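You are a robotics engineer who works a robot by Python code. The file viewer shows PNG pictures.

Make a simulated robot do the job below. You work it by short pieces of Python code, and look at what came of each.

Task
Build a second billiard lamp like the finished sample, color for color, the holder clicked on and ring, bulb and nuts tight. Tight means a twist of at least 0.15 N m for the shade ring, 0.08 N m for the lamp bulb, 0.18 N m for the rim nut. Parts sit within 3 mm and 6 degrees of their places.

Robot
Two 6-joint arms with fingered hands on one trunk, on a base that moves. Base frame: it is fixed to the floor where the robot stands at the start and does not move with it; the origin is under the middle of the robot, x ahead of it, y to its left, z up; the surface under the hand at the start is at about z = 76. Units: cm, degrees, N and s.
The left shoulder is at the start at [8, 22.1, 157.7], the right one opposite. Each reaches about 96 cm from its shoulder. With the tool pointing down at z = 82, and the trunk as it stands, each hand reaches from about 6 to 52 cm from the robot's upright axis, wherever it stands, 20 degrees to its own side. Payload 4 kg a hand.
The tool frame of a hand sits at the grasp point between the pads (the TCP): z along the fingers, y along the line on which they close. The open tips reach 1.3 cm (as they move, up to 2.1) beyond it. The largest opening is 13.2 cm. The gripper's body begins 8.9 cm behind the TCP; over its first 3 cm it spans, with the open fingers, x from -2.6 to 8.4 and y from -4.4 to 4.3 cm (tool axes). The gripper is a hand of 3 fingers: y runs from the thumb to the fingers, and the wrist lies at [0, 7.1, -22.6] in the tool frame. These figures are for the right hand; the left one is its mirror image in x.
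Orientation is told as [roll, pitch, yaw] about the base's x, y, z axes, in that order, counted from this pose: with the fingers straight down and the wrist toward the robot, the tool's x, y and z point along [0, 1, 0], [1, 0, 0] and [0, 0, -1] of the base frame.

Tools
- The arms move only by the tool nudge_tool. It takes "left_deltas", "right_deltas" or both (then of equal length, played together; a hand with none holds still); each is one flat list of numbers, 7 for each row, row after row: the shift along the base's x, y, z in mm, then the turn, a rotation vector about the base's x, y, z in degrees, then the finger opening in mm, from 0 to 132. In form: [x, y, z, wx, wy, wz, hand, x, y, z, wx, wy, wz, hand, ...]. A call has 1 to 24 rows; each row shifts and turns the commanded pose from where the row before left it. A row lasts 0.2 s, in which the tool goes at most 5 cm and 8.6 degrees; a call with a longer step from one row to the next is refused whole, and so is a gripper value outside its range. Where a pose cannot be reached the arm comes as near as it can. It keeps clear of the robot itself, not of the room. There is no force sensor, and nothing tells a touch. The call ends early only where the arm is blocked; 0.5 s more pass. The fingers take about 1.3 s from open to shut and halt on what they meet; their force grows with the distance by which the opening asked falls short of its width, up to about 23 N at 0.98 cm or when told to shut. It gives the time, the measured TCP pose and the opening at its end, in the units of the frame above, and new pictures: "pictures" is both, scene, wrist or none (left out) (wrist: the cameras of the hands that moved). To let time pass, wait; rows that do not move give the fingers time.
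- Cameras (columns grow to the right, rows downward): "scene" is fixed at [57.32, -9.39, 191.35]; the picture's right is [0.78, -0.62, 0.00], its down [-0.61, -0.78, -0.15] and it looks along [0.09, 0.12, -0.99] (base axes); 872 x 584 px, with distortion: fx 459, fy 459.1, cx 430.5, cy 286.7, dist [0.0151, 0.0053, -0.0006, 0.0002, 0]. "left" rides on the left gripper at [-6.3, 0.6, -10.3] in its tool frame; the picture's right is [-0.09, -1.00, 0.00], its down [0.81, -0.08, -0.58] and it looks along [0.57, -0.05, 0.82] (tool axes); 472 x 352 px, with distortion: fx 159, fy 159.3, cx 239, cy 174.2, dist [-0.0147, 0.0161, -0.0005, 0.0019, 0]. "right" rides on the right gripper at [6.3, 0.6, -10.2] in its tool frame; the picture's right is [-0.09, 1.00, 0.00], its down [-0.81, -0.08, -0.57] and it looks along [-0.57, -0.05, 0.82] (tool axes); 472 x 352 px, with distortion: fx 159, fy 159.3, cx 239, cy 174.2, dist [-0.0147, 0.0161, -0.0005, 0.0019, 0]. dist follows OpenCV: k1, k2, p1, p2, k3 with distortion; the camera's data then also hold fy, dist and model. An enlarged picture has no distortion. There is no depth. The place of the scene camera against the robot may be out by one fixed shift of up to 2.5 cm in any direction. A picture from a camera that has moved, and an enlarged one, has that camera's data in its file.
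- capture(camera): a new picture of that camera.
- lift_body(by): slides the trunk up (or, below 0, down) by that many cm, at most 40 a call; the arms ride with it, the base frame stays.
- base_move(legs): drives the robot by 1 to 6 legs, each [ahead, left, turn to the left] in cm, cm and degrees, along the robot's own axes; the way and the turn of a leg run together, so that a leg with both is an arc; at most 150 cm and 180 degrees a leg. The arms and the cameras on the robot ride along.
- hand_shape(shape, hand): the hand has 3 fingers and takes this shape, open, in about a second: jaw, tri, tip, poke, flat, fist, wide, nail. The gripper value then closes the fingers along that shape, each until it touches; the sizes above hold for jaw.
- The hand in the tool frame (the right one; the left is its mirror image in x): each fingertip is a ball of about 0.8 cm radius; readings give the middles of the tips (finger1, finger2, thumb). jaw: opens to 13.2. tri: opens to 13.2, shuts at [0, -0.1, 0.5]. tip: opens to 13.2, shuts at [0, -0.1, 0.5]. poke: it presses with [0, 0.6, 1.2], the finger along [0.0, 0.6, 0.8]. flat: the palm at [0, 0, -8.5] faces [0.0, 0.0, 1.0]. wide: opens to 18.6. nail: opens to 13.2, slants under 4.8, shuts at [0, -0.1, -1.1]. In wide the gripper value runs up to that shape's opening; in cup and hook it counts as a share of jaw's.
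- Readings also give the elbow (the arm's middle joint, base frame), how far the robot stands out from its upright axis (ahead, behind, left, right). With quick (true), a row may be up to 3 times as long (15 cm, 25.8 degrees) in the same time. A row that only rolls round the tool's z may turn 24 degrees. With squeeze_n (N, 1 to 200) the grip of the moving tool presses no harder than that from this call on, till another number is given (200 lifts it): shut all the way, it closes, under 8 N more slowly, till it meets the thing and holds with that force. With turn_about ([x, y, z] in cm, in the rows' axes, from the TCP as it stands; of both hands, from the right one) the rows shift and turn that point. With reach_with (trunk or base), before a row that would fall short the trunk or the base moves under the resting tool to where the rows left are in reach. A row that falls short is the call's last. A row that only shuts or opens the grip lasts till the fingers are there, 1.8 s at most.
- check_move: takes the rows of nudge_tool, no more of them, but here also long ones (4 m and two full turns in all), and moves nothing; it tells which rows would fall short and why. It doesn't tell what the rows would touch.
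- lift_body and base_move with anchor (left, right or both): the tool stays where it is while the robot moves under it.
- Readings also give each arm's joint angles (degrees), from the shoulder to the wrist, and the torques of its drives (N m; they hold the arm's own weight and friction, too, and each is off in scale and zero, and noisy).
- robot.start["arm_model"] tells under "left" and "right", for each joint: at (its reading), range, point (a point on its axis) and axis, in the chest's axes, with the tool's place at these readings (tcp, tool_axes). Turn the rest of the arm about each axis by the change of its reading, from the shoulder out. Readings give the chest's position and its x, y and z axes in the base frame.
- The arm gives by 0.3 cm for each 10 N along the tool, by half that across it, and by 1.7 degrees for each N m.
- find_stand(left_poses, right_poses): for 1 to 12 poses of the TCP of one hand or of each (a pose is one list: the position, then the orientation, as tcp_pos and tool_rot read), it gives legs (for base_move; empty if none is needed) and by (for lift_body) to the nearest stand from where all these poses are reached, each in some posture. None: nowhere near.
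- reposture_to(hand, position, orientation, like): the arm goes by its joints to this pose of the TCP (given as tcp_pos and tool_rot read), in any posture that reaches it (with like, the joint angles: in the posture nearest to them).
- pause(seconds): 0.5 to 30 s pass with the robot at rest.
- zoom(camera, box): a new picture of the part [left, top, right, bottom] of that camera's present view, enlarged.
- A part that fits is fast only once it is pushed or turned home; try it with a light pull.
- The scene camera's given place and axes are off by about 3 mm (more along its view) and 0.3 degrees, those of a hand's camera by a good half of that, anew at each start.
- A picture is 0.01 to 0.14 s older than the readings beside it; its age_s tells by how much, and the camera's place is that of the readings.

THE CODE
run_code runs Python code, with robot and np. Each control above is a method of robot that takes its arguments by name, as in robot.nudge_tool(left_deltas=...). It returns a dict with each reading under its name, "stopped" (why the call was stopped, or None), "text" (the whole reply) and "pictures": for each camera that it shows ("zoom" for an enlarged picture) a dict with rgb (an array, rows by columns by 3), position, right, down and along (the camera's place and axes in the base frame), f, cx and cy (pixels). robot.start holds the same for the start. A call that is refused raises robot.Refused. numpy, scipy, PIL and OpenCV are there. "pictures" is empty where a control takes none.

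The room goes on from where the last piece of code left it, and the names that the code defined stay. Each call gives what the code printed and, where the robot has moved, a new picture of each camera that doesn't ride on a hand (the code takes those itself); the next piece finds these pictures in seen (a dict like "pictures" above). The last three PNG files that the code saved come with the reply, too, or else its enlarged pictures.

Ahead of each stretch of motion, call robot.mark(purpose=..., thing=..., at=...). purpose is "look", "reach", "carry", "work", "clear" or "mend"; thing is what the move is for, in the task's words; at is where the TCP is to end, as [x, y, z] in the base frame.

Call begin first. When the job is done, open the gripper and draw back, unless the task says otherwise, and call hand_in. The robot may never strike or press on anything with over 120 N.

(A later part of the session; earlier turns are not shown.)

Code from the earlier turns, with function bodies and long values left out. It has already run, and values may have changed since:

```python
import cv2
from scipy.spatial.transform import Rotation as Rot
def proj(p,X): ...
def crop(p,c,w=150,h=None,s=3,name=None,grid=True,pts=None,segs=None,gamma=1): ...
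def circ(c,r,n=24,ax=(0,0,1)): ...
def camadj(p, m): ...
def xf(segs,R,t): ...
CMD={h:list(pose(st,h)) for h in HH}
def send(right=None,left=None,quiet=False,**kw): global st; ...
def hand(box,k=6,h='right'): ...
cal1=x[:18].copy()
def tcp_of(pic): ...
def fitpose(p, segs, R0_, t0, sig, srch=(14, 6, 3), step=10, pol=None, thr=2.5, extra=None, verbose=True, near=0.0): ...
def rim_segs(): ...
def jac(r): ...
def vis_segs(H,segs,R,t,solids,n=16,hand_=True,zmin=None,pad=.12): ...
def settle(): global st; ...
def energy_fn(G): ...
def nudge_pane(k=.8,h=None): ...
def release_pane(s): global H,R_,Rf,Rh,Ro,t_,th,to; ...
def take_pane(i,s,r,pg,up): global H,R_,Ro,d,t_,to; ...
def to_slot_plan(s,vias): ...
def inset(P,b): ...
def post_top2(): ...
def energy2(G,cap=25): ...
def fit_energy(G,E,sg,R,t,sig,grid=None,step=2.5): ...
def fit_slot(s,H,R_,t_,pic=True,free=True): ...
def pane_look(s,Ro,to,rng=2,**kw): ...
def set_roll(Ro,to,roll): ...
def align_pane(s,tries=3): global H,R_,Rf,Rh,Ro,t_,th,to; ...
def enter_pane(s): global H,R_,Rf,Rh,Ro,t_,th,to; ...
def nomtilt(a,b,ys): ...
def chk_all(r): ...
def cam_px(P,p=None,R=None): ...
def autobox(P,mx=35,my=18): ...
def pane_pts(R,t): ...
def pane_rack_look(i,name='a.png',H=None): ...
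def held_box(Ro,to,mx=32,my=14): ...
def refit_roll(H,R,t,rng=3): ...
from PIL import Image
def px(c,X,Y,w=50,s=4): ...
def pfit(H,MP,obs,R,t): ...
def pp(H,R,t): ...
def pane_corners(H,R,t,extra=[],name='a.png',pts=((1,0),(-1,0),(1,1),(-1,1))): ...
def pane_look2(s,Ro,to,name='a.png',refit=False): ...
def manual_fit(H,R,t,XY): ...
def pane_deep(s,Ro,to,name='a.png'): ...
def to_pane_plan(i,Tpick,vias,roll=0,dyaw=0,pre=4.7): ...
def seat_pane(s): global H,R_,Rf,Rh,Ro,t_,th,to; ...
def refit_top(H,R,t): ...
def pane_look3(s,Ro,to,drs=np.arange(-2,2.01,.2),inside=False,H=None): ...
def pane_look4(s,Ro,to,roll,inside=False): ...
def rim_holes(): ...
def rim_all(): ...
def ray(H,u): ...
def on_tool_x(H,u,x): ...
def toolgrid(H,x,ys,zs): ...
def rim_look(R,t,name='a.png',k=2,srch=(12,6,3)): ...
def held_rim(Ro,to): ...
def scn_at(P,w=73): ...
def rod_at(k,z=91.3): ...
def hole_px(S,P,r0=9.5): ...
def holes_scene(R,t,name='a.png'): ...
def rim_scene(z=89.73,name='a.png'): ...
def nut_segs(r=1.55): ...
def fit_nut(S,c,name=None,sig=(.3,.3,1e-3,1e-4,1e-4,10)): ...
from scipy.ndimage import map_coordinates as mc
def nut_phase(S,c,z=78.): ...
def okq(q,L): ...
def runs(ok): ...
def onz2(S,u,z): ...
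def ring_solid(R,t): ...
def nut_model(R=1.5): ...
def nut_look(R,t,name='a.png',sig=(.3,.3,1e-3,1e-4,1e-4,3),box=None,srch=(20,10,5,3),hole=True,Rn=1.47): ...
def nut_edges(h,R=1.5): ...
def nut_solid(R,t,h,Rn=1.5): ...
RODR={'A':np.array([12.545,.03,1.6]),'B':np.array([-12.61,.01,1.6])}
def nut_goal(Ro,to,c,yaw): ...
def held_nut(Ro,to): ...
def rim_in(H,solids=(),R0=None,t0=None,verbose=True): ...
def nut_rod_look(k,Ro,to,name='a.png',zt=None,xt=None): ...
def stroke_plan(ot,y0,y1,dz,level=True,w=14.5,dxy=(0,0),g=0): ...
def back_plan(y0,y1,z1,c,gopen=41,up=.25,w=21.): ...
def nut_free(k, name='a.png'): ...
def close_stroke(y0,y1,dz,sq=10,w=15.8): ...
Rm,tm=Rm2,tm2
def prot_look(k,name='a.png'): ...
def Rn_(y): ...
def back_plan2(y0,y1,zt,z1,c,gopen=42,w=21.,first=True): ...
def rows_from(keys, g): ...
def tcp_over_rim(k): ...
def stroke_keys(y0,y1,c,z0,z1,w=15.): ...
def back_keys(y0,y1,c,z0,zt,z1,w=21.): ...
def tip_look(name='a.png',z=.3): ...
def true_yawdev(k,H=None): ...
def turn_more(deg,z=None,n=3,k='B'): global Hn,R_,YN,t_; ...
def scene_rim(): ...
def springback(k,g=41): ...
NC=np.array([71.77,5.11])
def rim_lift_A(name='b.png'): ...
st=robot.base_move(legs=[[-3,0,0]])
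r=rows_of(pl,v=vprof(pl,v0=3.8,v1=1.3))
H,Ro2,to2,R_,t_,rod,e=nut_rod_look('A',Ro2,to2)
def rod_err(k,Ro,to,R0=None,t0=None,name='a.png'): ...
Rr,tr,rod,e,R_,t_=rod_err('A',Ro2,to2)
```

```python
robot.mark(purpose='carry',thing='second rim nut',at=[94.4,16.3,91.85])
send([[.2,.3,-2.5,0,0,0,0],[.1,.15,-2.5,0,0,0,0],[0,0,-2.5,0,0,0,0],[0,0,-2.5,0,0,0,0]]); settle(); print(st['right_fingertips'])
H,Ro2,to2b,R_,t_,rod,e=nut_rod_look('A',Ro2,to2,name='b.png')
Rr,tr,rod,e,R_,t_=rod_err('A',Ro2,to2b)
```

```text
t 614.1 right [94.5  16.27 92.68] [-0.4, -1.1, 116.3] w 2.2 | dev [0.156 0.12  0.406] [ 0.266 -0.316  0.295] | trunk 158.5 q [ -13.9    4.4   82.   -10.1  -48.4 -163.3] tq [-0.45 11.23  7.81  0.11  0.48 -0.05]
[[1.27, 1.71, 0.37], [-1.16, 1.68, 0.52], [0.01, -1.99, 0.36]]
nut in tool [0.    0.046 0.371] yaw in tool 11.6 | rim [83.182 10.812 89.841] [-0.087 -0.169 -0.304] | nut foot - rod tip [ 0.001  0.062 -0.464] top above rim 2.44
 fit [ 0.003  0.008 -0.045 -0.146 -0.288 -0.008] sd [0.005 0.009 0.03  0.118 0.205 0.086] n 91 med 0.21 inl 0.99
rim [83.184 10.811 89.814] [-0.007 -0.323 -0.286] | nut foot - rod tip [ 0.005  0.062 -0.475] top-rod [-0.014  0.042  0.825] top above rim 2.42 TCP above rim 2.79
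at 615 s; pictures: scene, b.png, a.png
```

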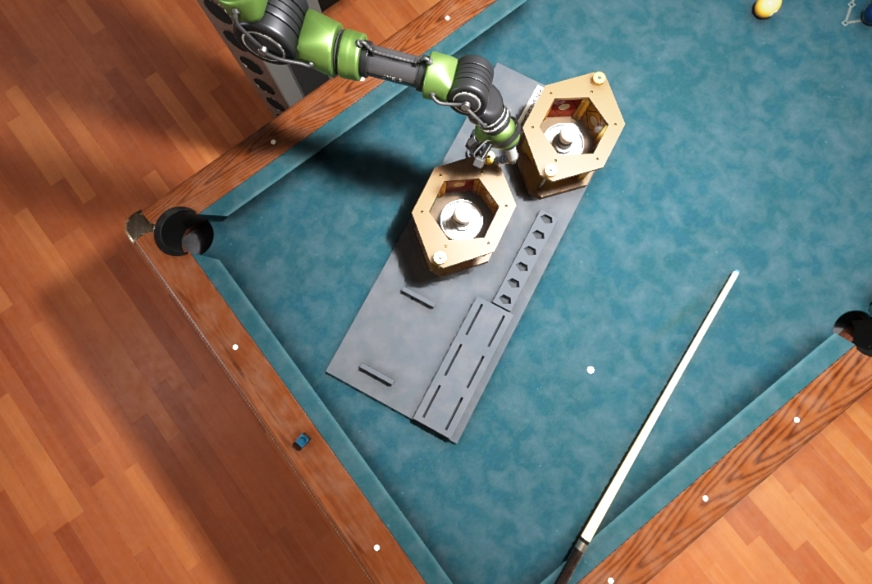

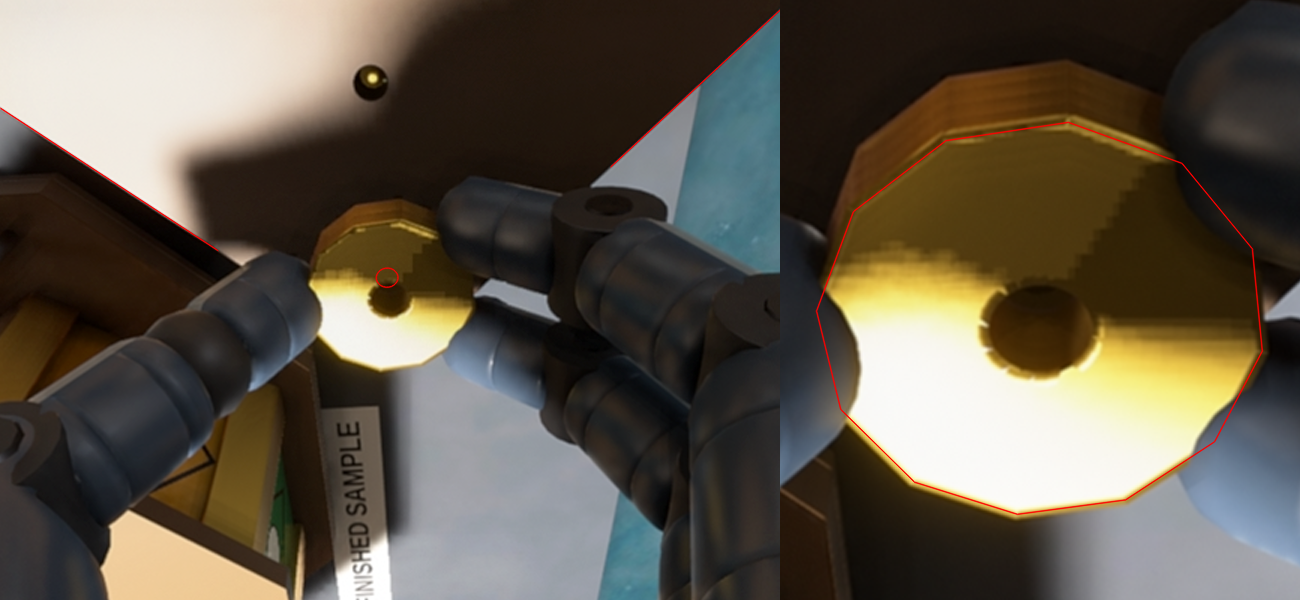

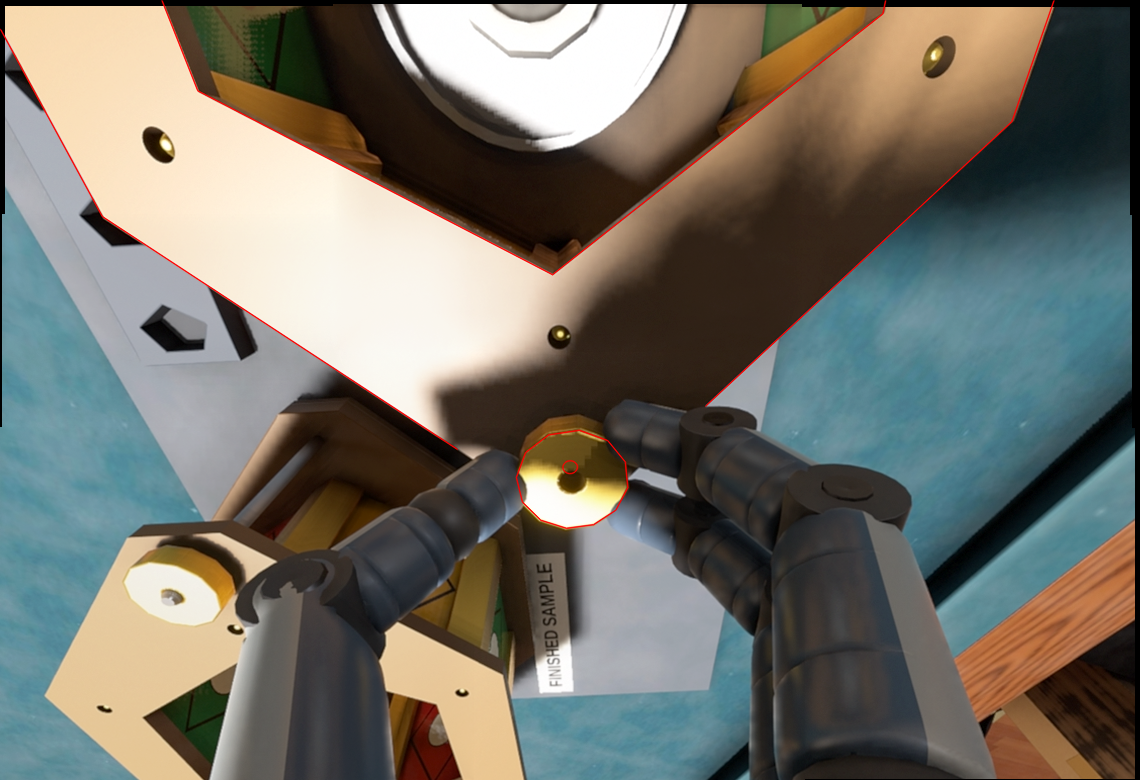

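```python
send([[0,-.25,-3,0,0,0,0],[0,-.1,-3,0,0,0,0],[0,0,-2.3,0,0,0,0]]); settle(); print(st['right_fingertips'])
H,Ro2,to2b,R_,t_,rod,e=nut_rod_look('A',Ro2,to2,name='b.png')
Rr,tr,rod,e,R_,t_=rod_err('A',Ro2,to2b); print(CMD['right'][0])
```

```text
t 615.5 right [94.5  16.19 91.79] [-0.4, -1.1, 116.3] w 2.18 | dev [0.156 0.075 0.346] [ 0.266 -0.316  0.295] | trunk 158.5 q [ -13.9    4.8   80.3  -10.3  -47.1 -163.1] tq [-0.25 11.66  7.71 -0.54  0.51 -0.2 ]
[[1.27, 1.71, 0.37], [-1.16, 1.68, 0.52], [0.01, -1.99, 0.36]]
nut in tool [0.    0.045 0.358] yaw in tool 11.3 | rim [83.144 10.866 89.884] [-0.144 -0.089 -0.422] | nut foot - rod tip [ 0.023  0.044 -1.211] top above rim 1.69
 fit [ 0.003  0.011 -0.027 -0.173 -0.158  0.03 ] sd [0.005 0.007 0.046 0.098 0.274 0.079] n 98 med 0.18 inl 1.00
rim [83.146 10.864 89.861] [-0.087 -0.217 -0.398] | nut foot - rod tip [ 0.026  0.042 -1.218] top-rod [0.009 0.021 0.082] top above rim 1.68 TCP above rim 2.04
[94.344 16.115 91.444]
at 616 s; pictures: scene, b.png, a.png
```

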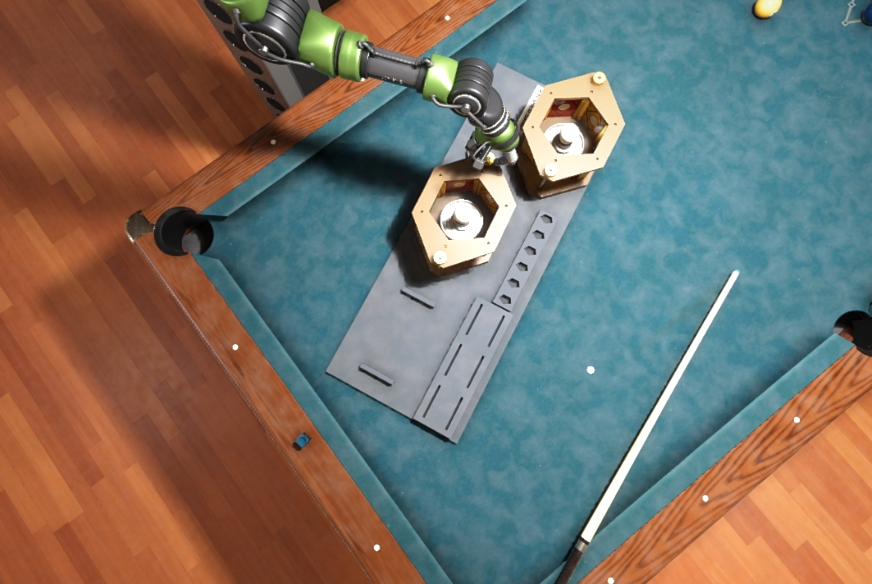

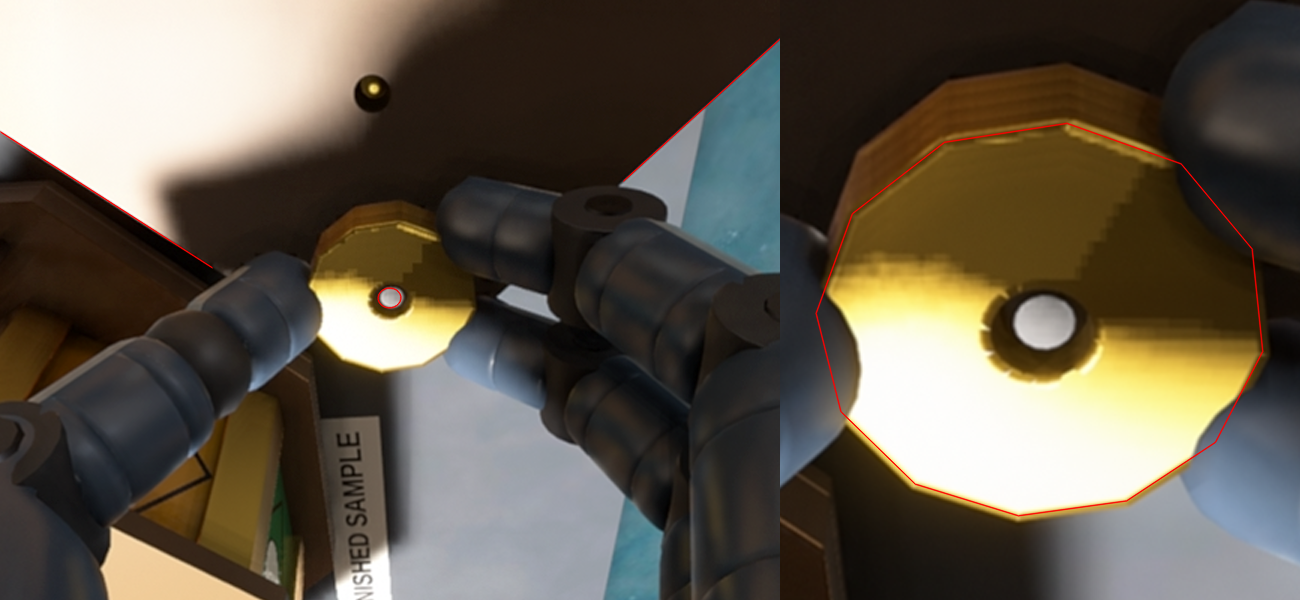

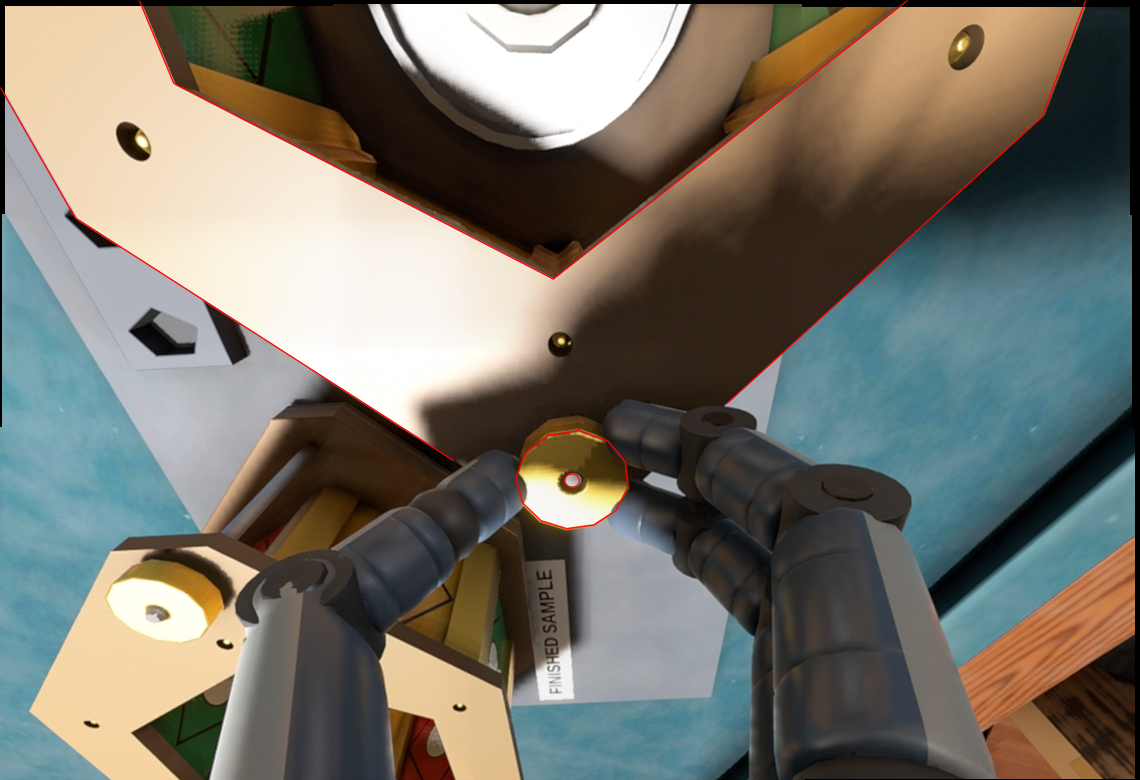

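```python
OT=np.array([0,.05,.37]); NCB=NC.copy(); NC=(CMD['right'][0]+CMD['right'][1]@OT)[:2]+[0,-.02]; print(NC)
robot.mark(purpose='work',thing='second rim nut',at=[94.4,16.3,91.7])
ks=stroke_keys(116,-50,NC,91.42,91.35); r=rows_from(ks,0); send(r); YN=-50.
Hn,R_,t_=tip_look('a.png'); true_yawdev('A')
```

```text
[94.319 16.146]
q6 min -111.3 L 69.7 q7 -162 -3
every row is in reach
t 619.0 right [94.24 16.39 91.66] [-0.4, -0.8, -49.9] w 2.2 | dev [-0.043  0.201  0.31 ] [-0.104  0.435  0.094] | trunk 158.53 q [ -12.8   29.7   43.9   -2.2 -112.7   -2.5] tq [ 0.47 18.1   6.57 -0.23 -0.41  0.38]
nut in tool [0.048 0.041 0.297] phase in tool 10.2 world 30.0
true dev [-0.094  0.058  0.076] [-0.228  1.143  0.061] TCP above rim 1.67 rod in tool [ 0.259 -0.025  0.397]
at 619 s; pictures: scene, a.png
```

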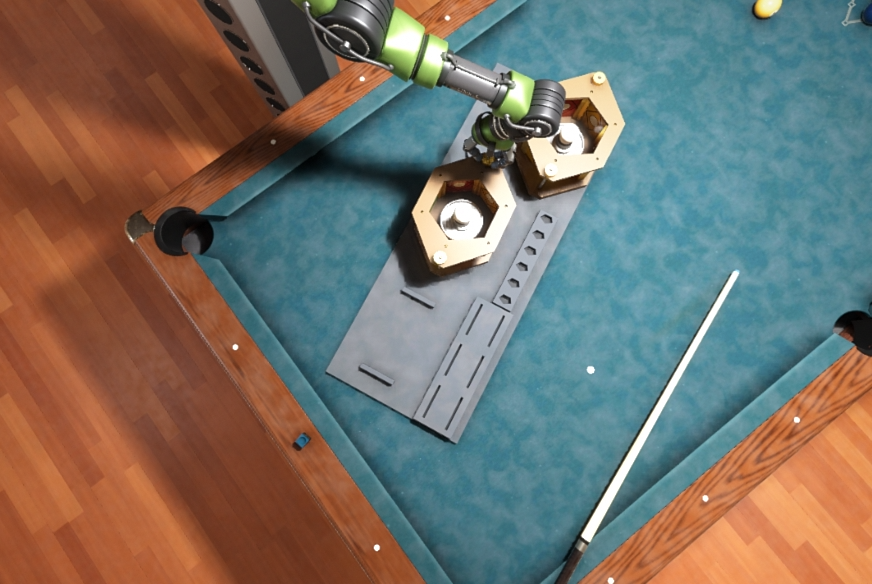

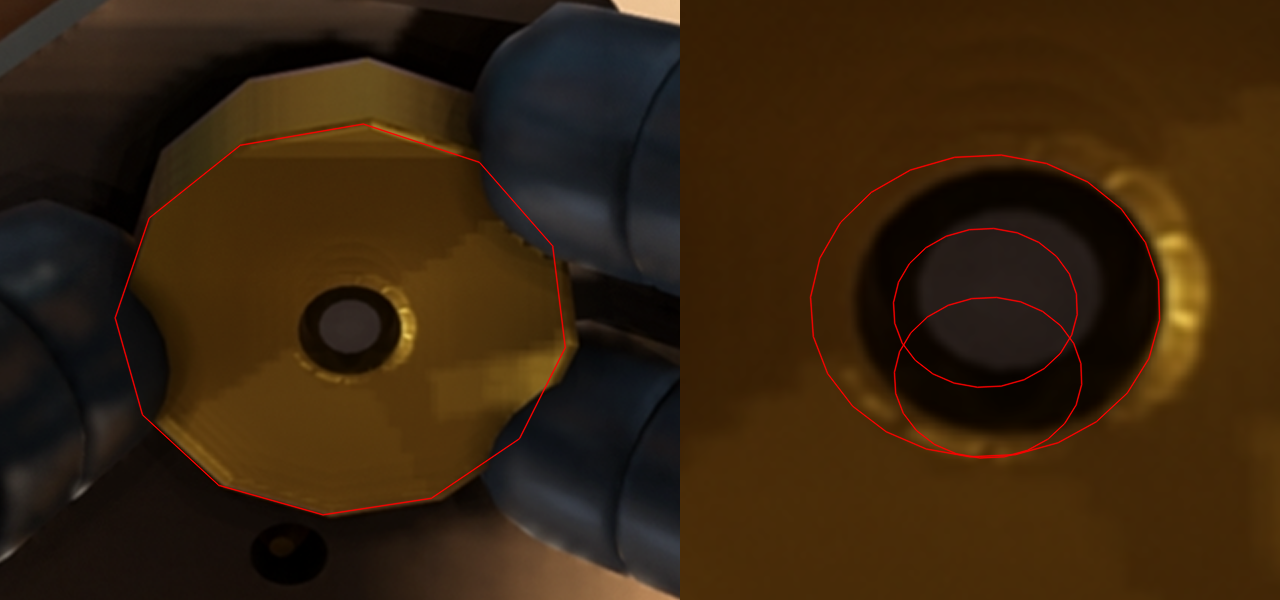

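```python
NC=NC+[.03,.01]
ks=stroke_keys(-50,-222,NC,91.35,91.30); r=rows_from(ks,0); send(r); YN=-222.; TURN=338.
Hn,R_,t_=tip_look('a.png'); true_yawdev('A'); S=scene_rim(); print(st['right_fingertips'])
```

```text
q6 min -111.2 L 69.8 q7 -3 162
every row is in reach
t 622.0 right [94.66 16.34 91.56] [-0.3, -0.9, 138.4] w 2.06 | dev [0.269 0.222 0.26 ] [ 0.157 -0.274  0.395] | trunk 158.32 q [-10.4   4.8  79.8  11.9 -46.7 161.5] tq [-0.47 10.62  7.84 -0.19  0.78 -0.13]
nut in tool [0.009 0.044 0.298] phase in tool 7.6 world 10.8
true dev [0.052 0.491 0.366] [ 0.083 -0.42   0.882] TCP above rim 1.92 rod in tool [ 0.188 -0.07   0.398]
scene rim [ 0.023 -0.041  0.   ] -0.20474664324420308
[[1.17, 1.71, 0.5], [-1.16, 1.68, 0.52], [-0.03, -1.89, 0.33]]
at 622 s; pictures: scene, a.png
```

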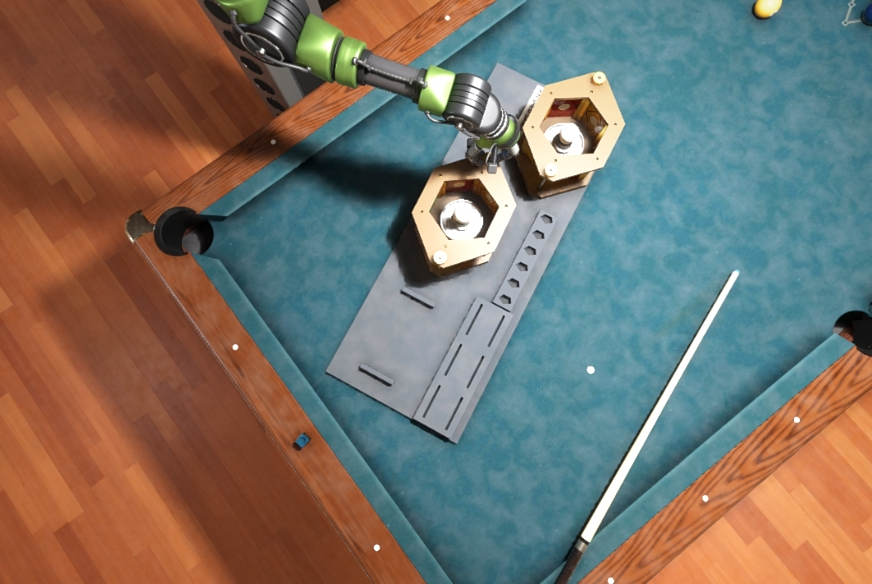

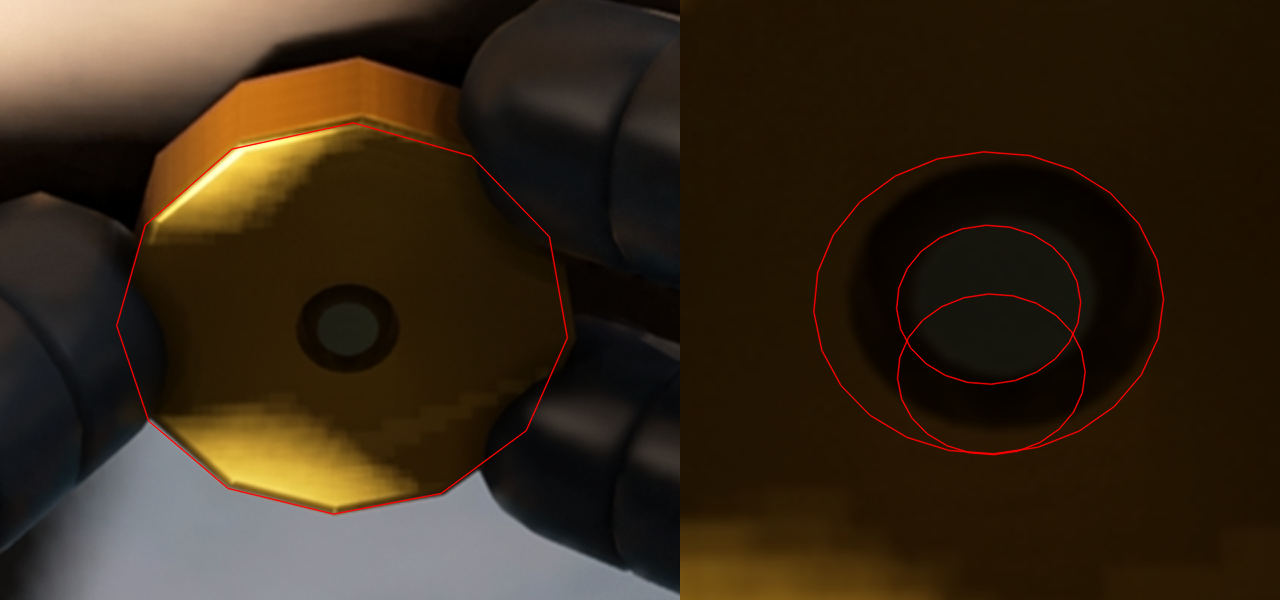

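```python
PIT=-2.; OT=np.array([0,.13,.38]); NC=np.array([94.33,16.13])
def regrip(y1,zt,z1,k='A',g=42):
    global YN,Hn,R_,t_
    send([[0,0,0,0,0,0,g]],quiet=True)
    ks=back_keys(YN,y1,NC,CMD['right'][0][2],zt,z1); r=rows_from(ks,g); send(r); YN=y1
    print(st['right_fingertips']); Hn,R_,t_=tip_look('a.png'); true_yawdev(k)
regrip(116.,91.45,91.30)
```

```text
q6 min -111.9 L 69.2 q7 -163 163
every row is in reach
t 627.6 right [94.43 16.09 91.63] [0.0, -2.0, 116.5] w 4.16 | dev [0.037 0.089 0.33 ] [-0.  -0.   0.5] | trunk 158.41 q [ -13.7    5.6   79.1   -9.9  -47.5 -163.7] tq [-0.94 10.47  7.91  0.29  0.46  0.09]
[[1.17, 2.94, 0.5], [-1.22, 2.89, 0.45], [0.01, -3.0, 0.44]]
nut in tool [0.022 0.255 0.172] phase in tool 16.4 world 10.1
true dev [0.005 0.214 0.28 ] [0.041 0.203 0.763] TCP above rim 1.83 rod in tool [-0.071  0.186  0.407]
at 628 s; pictures: scene, a.png
```

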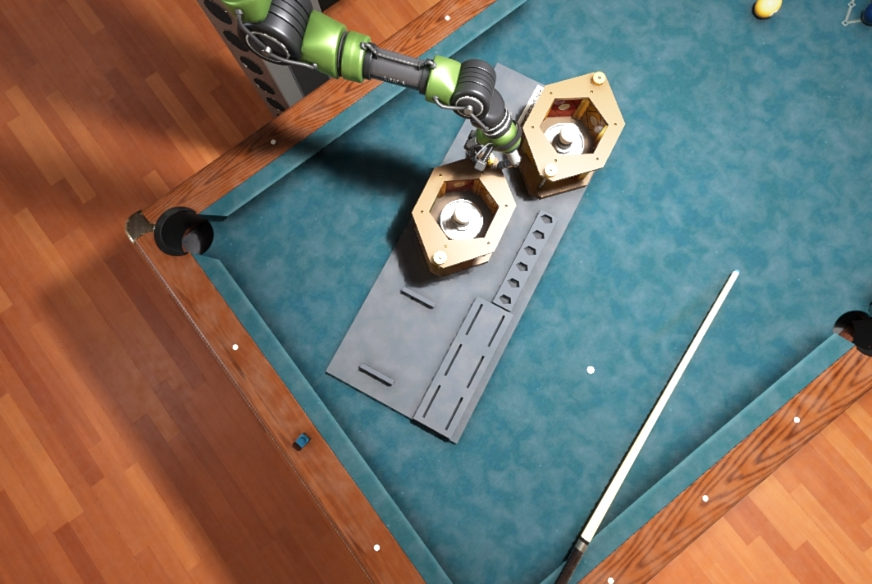

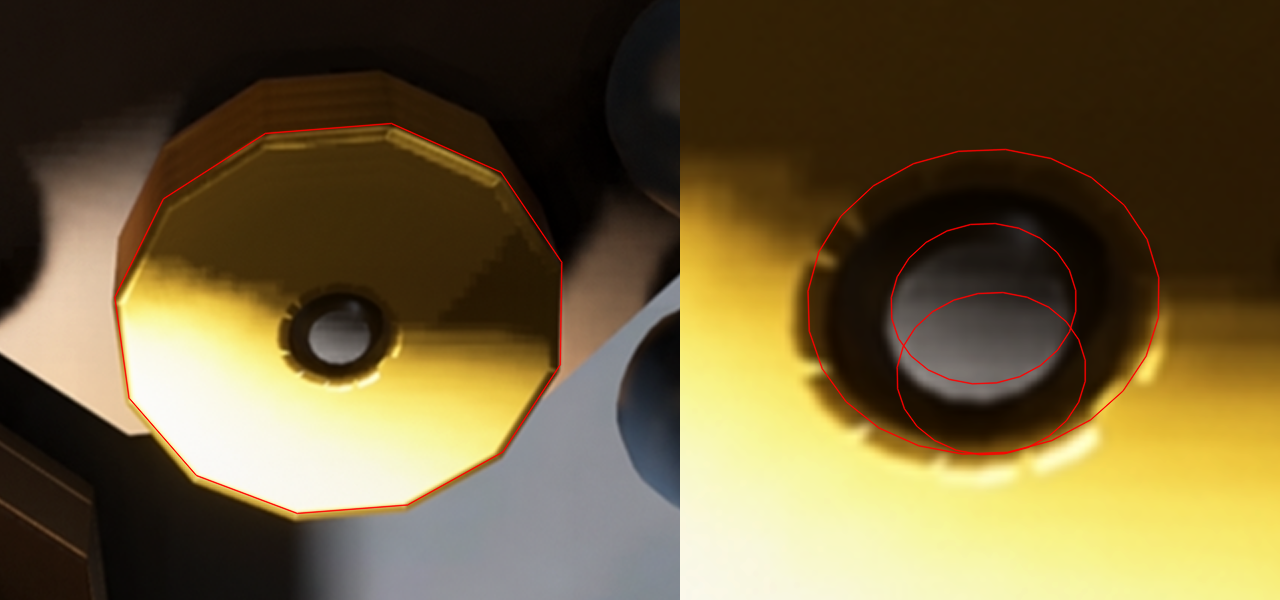

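```python
OT=np.array([0,.18,.38]); NC=np.array([94.33,16.16])
def stroke(y1,z1,k='A',sq=20):
    global YN,Hn,R_,t_,TURN
    send([[0,0,0,0,0,0,0]],squeeze_n=sq)
    ks=stroke_keys(YN,y1,NC,CMD['right'][0][2],z1); r=rows_from(ks,0); send(r); TURN+=YN-y1; YN=y1
    print('turned',TURN,st['right_fingertips']); Hn,R_,t_=tip_look('a.png'); true_yawdev(k); scene_rim()
stroke(-222.,91.22)
```

```text
t 629.2 right [94.46 16.07 91.62] [-0.1, -2.1, 116.4] w 2.12 | dev [0.067 0.069 0.32 ] [ 0.134 -0.046  0.396] | trunk 158.38 q [ -13.8    5.6   79.1  -10.   -47.6 -163.5] tq [-1.59 11.17  8.4   0.23  0.3   0.09]
q6 min -111.7 L 69.2 q7 -163 163
every row is in reach
t 634.5 right [94.47 15.95 91.5 ] [-0.4, -2.2, 138.5] w 2.17 | dev [-0.004 -0.081  0.28 ] [ 0.431 -0.117  0.485] | trunk 158.38 q [-10.3   5.8  78.8  11.3 -48.  161.8] tq [-2.55 10.97  8.84  0.79  0.02  0.32]
turned 676.0 [[1.18, 1.51, 0.47], [-1.16, 1.9, 0.52], [0.06, -1.84, 0.33]]
nut in tool [-0.229  0.15   0.299] phase in tool 4.8 world 13.6
true dev [-0.071  0.306  0.329] [0.438 0.031 0.881] TCP above rim 1.80 rod in tool [-0.045  0.067  0.403]
scene rim [ 0.018 -0.046  0.   ] -0.25255163174386824
at 635 s; pictures: scene, a.png
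```

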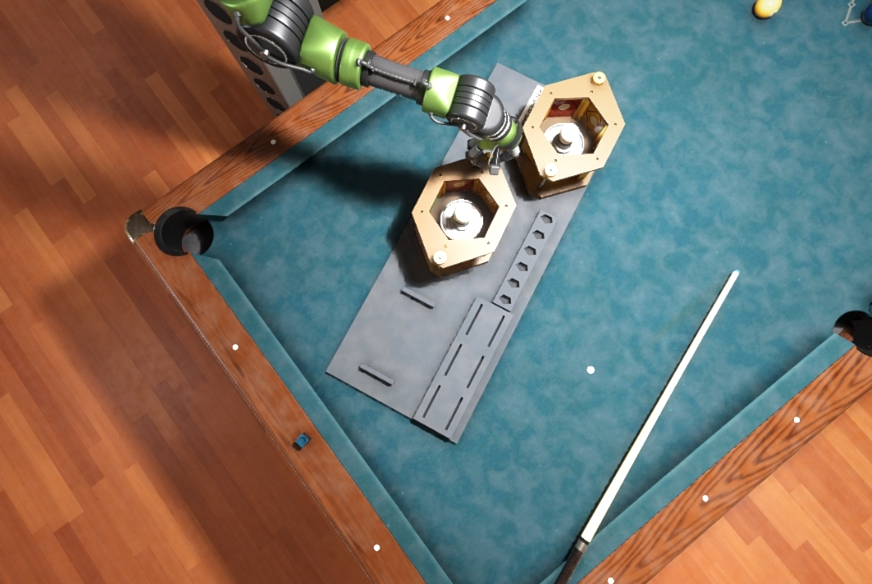

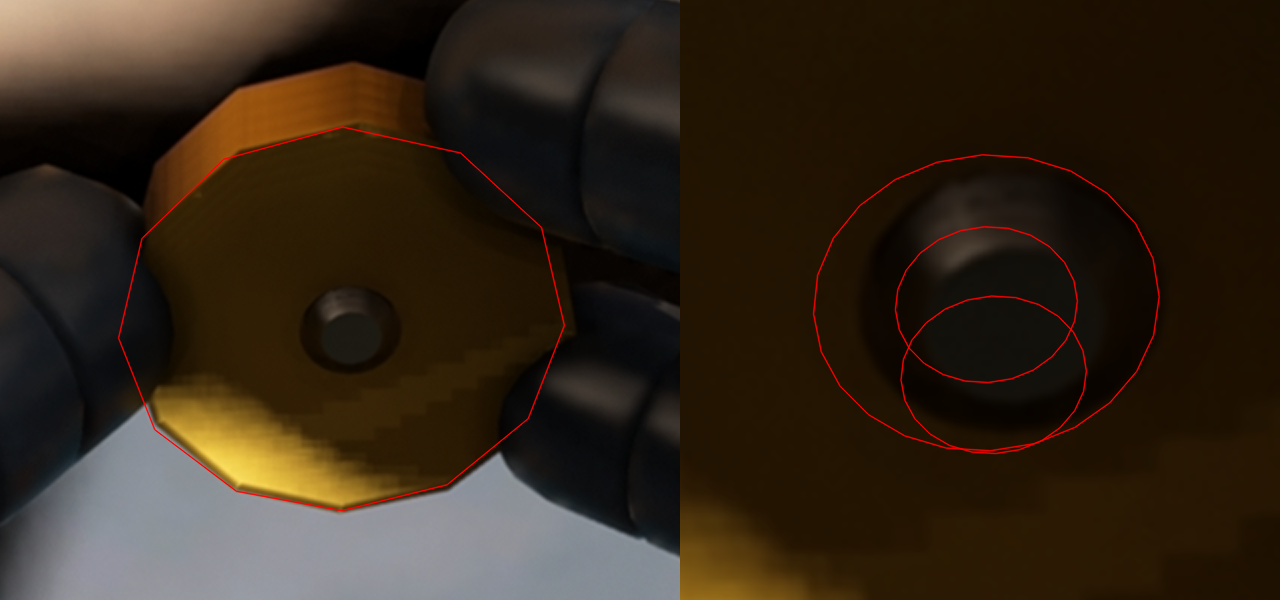

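```python
regrip(116.,91.5,91.28)
```

```text
q6 min -112.2 L 69.1 q7 -163 163
every row is in reach
t 640.1 right [94.63 16.13 91.58] [0.0, -1.9, 116.4] w 4.27 | dev [0.215 0.144 0.3  ] [-0.09  -0.044  0.4  ] | trunk 158.39 q [ -13.9    5.5   79.2  -10.2  -47.6 -163.4] tq [-1.42 11.04  7.58  0.28  0.47  0.07]
[[1.14, 2.89, 0.53], [-1.19, 2.83, 0.5], [0.02, -3.08, 0.43]]
nut in tool [0.102 0.24  0.301] phase in tool 16.0 world 10.4
true dev [0.049 0.279 0.336] [-0.094  0.183  0.729] TCP above rim 1.87 rod in tool [0.01  0.172 0.406]
at 640 s; pictures: scene, a.png
```

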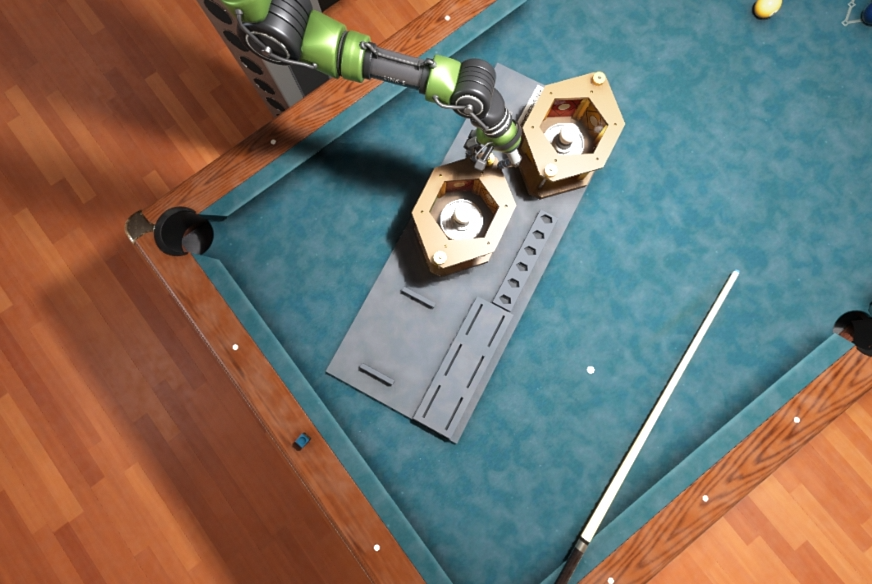

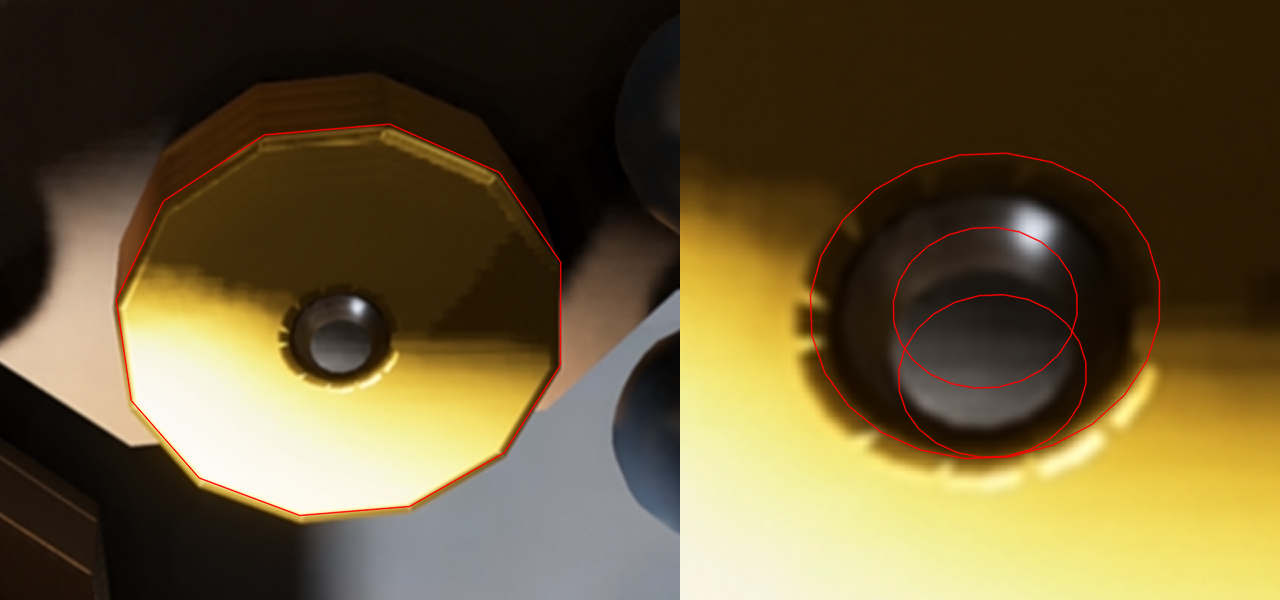

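```python
stroke(-222.,91.18)
```

```text
t 641.7 right [94.52 16.11 91.72] [0.0, -2.0, 116.3] w 2.39 | dev [0.105 0.124 0.44 ] [-0.  -0.   0.3] | trunk 158.42 q [ -13.9    5.5   79.2  -10.2  -47.6 -163.3] tq [-1.07 12.15  8.59  0.1   0.8   0.05]
q6 min -111.5 L 69.3 q7 -163 163
every row is in reach
t 647.3 right [94.54 16.17 91.47] [-0.3, -2.0, 138.1] w 2.3 | dev [0.066 0.139 0.29 ] [ 0.223 -0.2    0.09 ] | trunk 158.42 q [-10.5   5.6  79.   11.1 -47.7 162.5] tq [-0.9  12.53  9.77  0.11  0.82 -0.05]
turned 1014.0 [[1.16, 1.72, 0.48], [-1.17, 1.64, 0.41], [0.02, -1.78, 0.32]]
nut in tool [0.029 0.164 0.299] phase in tool 16.9 world 1.3
true dev [0.071 0.872 0.563] [-0.13  -0.534  0.351] TCP above rim 2.00 rod in tool [ 0.473 -0.197  0.39 ]
scene rim [ 0.017 -0.047  0.   ] -0.24682839885786936
at 647 s; pictures: scene, a.png
```

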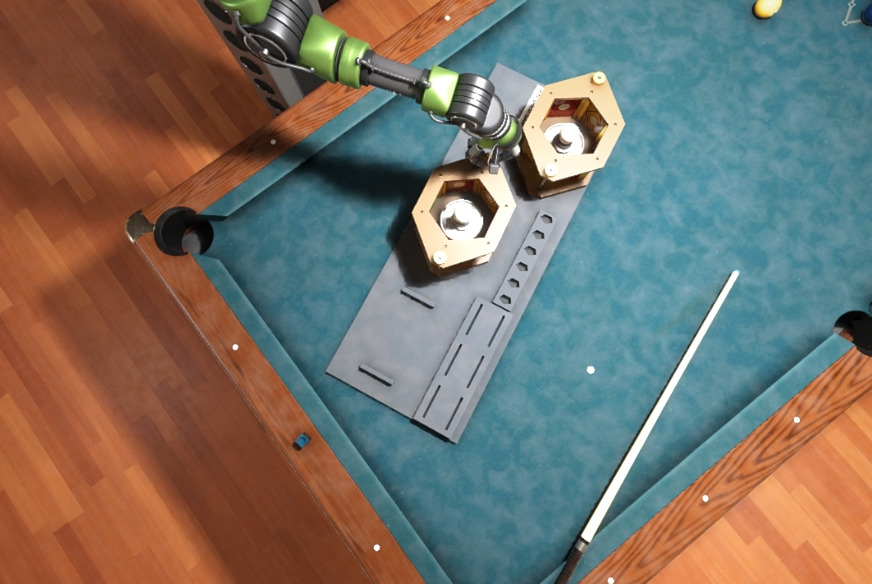

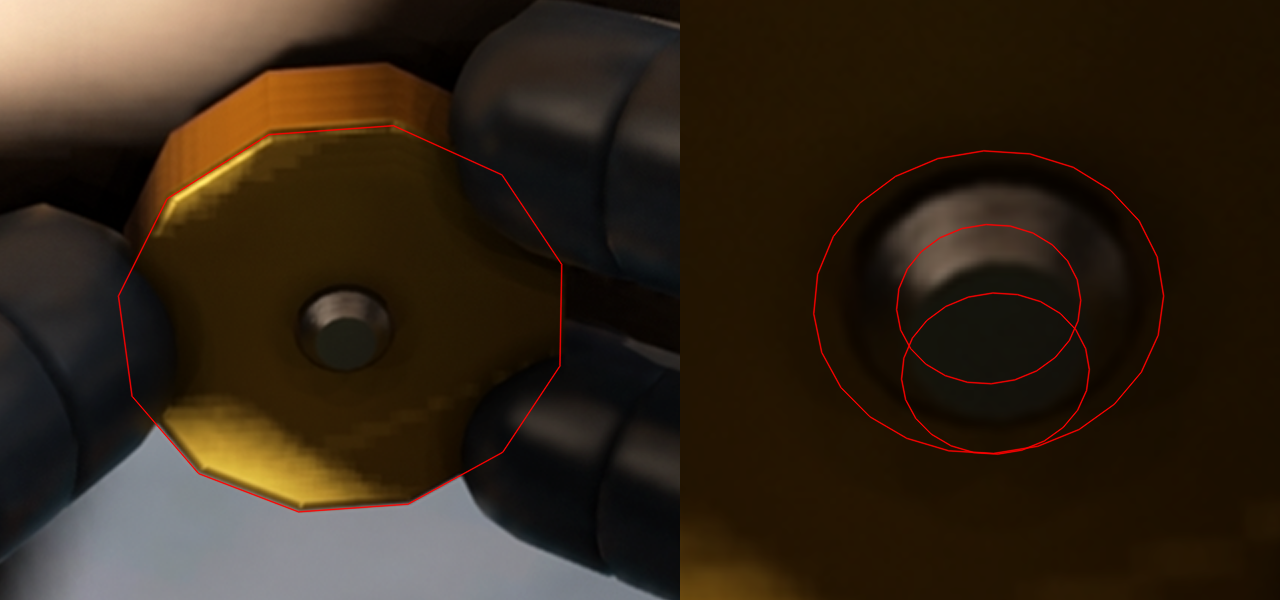

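```python
regrip(106.,91.5,91.2)
```

```text
q6 min -112.1 L 69.1 q7 -148 163
every row is in reach
t 652.9 right [94.5  16.09 91.62] [0.1, -2.3, 106.3] w 4.28 | dev [0.117 0.116 0.42 ] [0.26  0.179 0.304] | trunk 158.43 q [ -15.3    6.1   78.7  -18.6  -50.7 -148.9] tq [-0.6  10.61  8.16  0.22  0.41  0.  ]
[[1.2, 2.91, 0.46], [-1.21, 2.83, 0.46], [0.0, -3.0, 0.41]]
nut in tool [0.107 0.198 0.3  ] phase in tool 14.8 world 1.5
true dev [0.008 0.368 0.4  ] [-0.43   0.252  0.473] TCP above rim 1.85 rod in tool [-0.006  0.073  0.403]
at 653 s; pictures: scene, a.png
```

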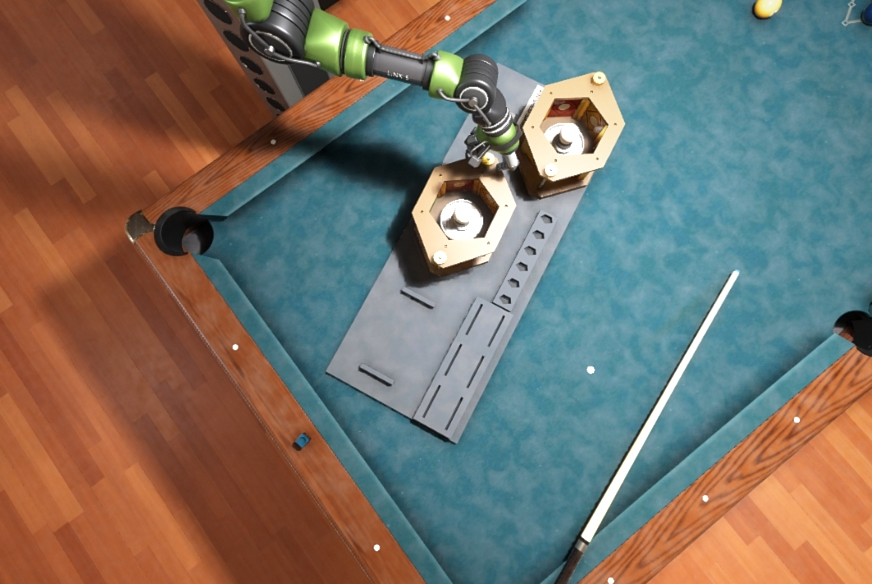

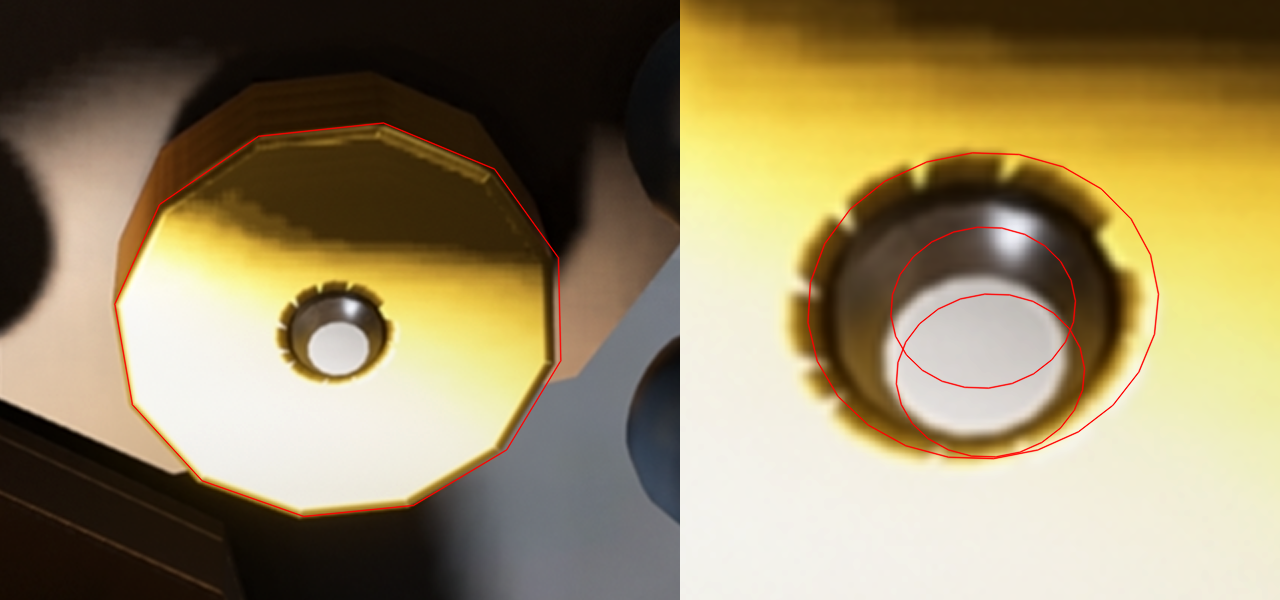

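```python
stroke(-222.,91.10)
```

```text
t 654.6 right [94.46 16.13 91.69] [0.0, -2.3, 106.2] w 2.29 | dev [0.077 0.156 0.49 ] [0.288 0.083 0.2  ] | trunk 158.42 q [ -15.2    6.1   78.6  -18.6  -50.7 -148.8] tq [-1.44 12.37  8.28  0.07  0.55  0.11]
q6 min -111.3 L 69.3 q7 -148 163
every row is in reach
t 659.8 right [94.56 16.14 91.55] [-0.3, -2.2, 138.3] w 2.21 | dev [0.086 0.109 0.45 ] [ 0.357 -0.051  0.289] | trunk 158.42 q [-10.5   5.7  79.   11.2 -48.  162.3] tq [-0.87 12.69  9.61  0.1   0.85 -0.03]
turned 1342.0 [[1.25, 1.59, 0.52], [-1.24, 1.77, 0.49], [0.01, -1.77, 0.37]]
nut in tool [0.092 0.162 0.298] phase in tool 10.5 world 7.7
true dev [0.04  0.855 0.728] [-0.215 -0.44   0.485] TCP above rim 2.08 rod in tool [ 0.439 -0.207  0.39 ]
scene rim [ 0.002 -0.057  0.   ] -0.24345731406153595
at 660 s; pictures: scene, a.png
```

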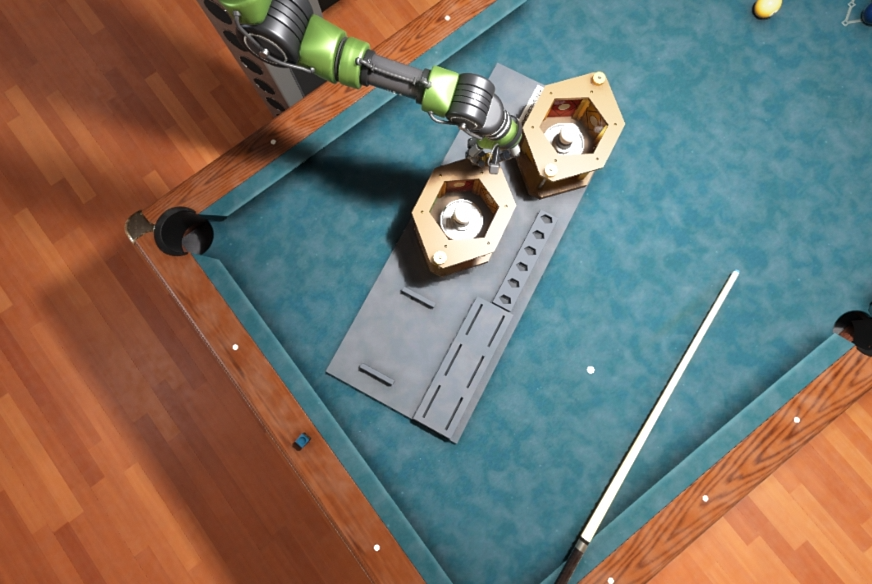

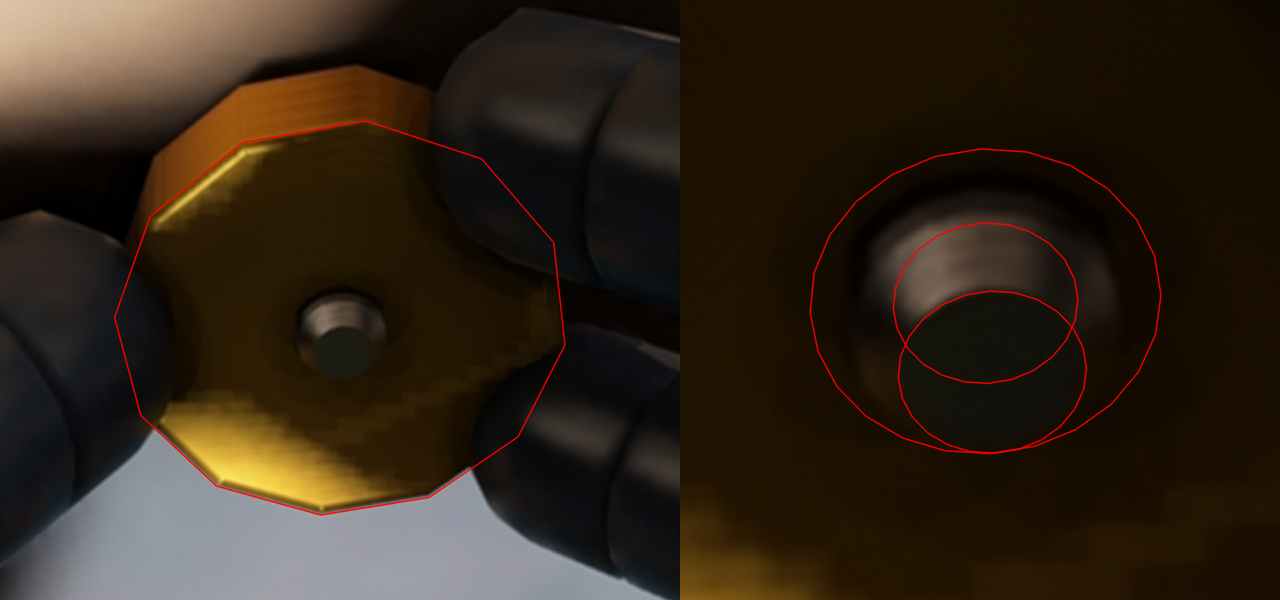

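```python
regrip(83.,91.5,91.08)
```

```text
q6 min -112.1 L 69.1 q7 -120 163
every row is in reach
t 665.4 right [94.36 16.04 91.58] [-0.4, -1.9, 83.3] w 4.21 | dev [0.054 0.072 0.5  ] [-0.147 -0.385  0.286] | trunk 158.43 q [ -17.9    8.4   75.5  -32.2  -60.8 -120.3] tq [-1.32 11.67  7.92 -0.04  0.15  0.06]
[[1.2, 2.94, 0.49], [-1.21, 2.92, 0.61], [0.02, -2.94, 0.34]]
nut in tool [-0.021  0.178  0.611] phase in tool 15.5 world 7.9
true dev [0.085 0.299 0.477] [ 0.016 -0.11   0.648] TCP above rim 1.81 rod in tool [0.039 0.142 0.405]
at 665 s; pictures: scene, a.png
```

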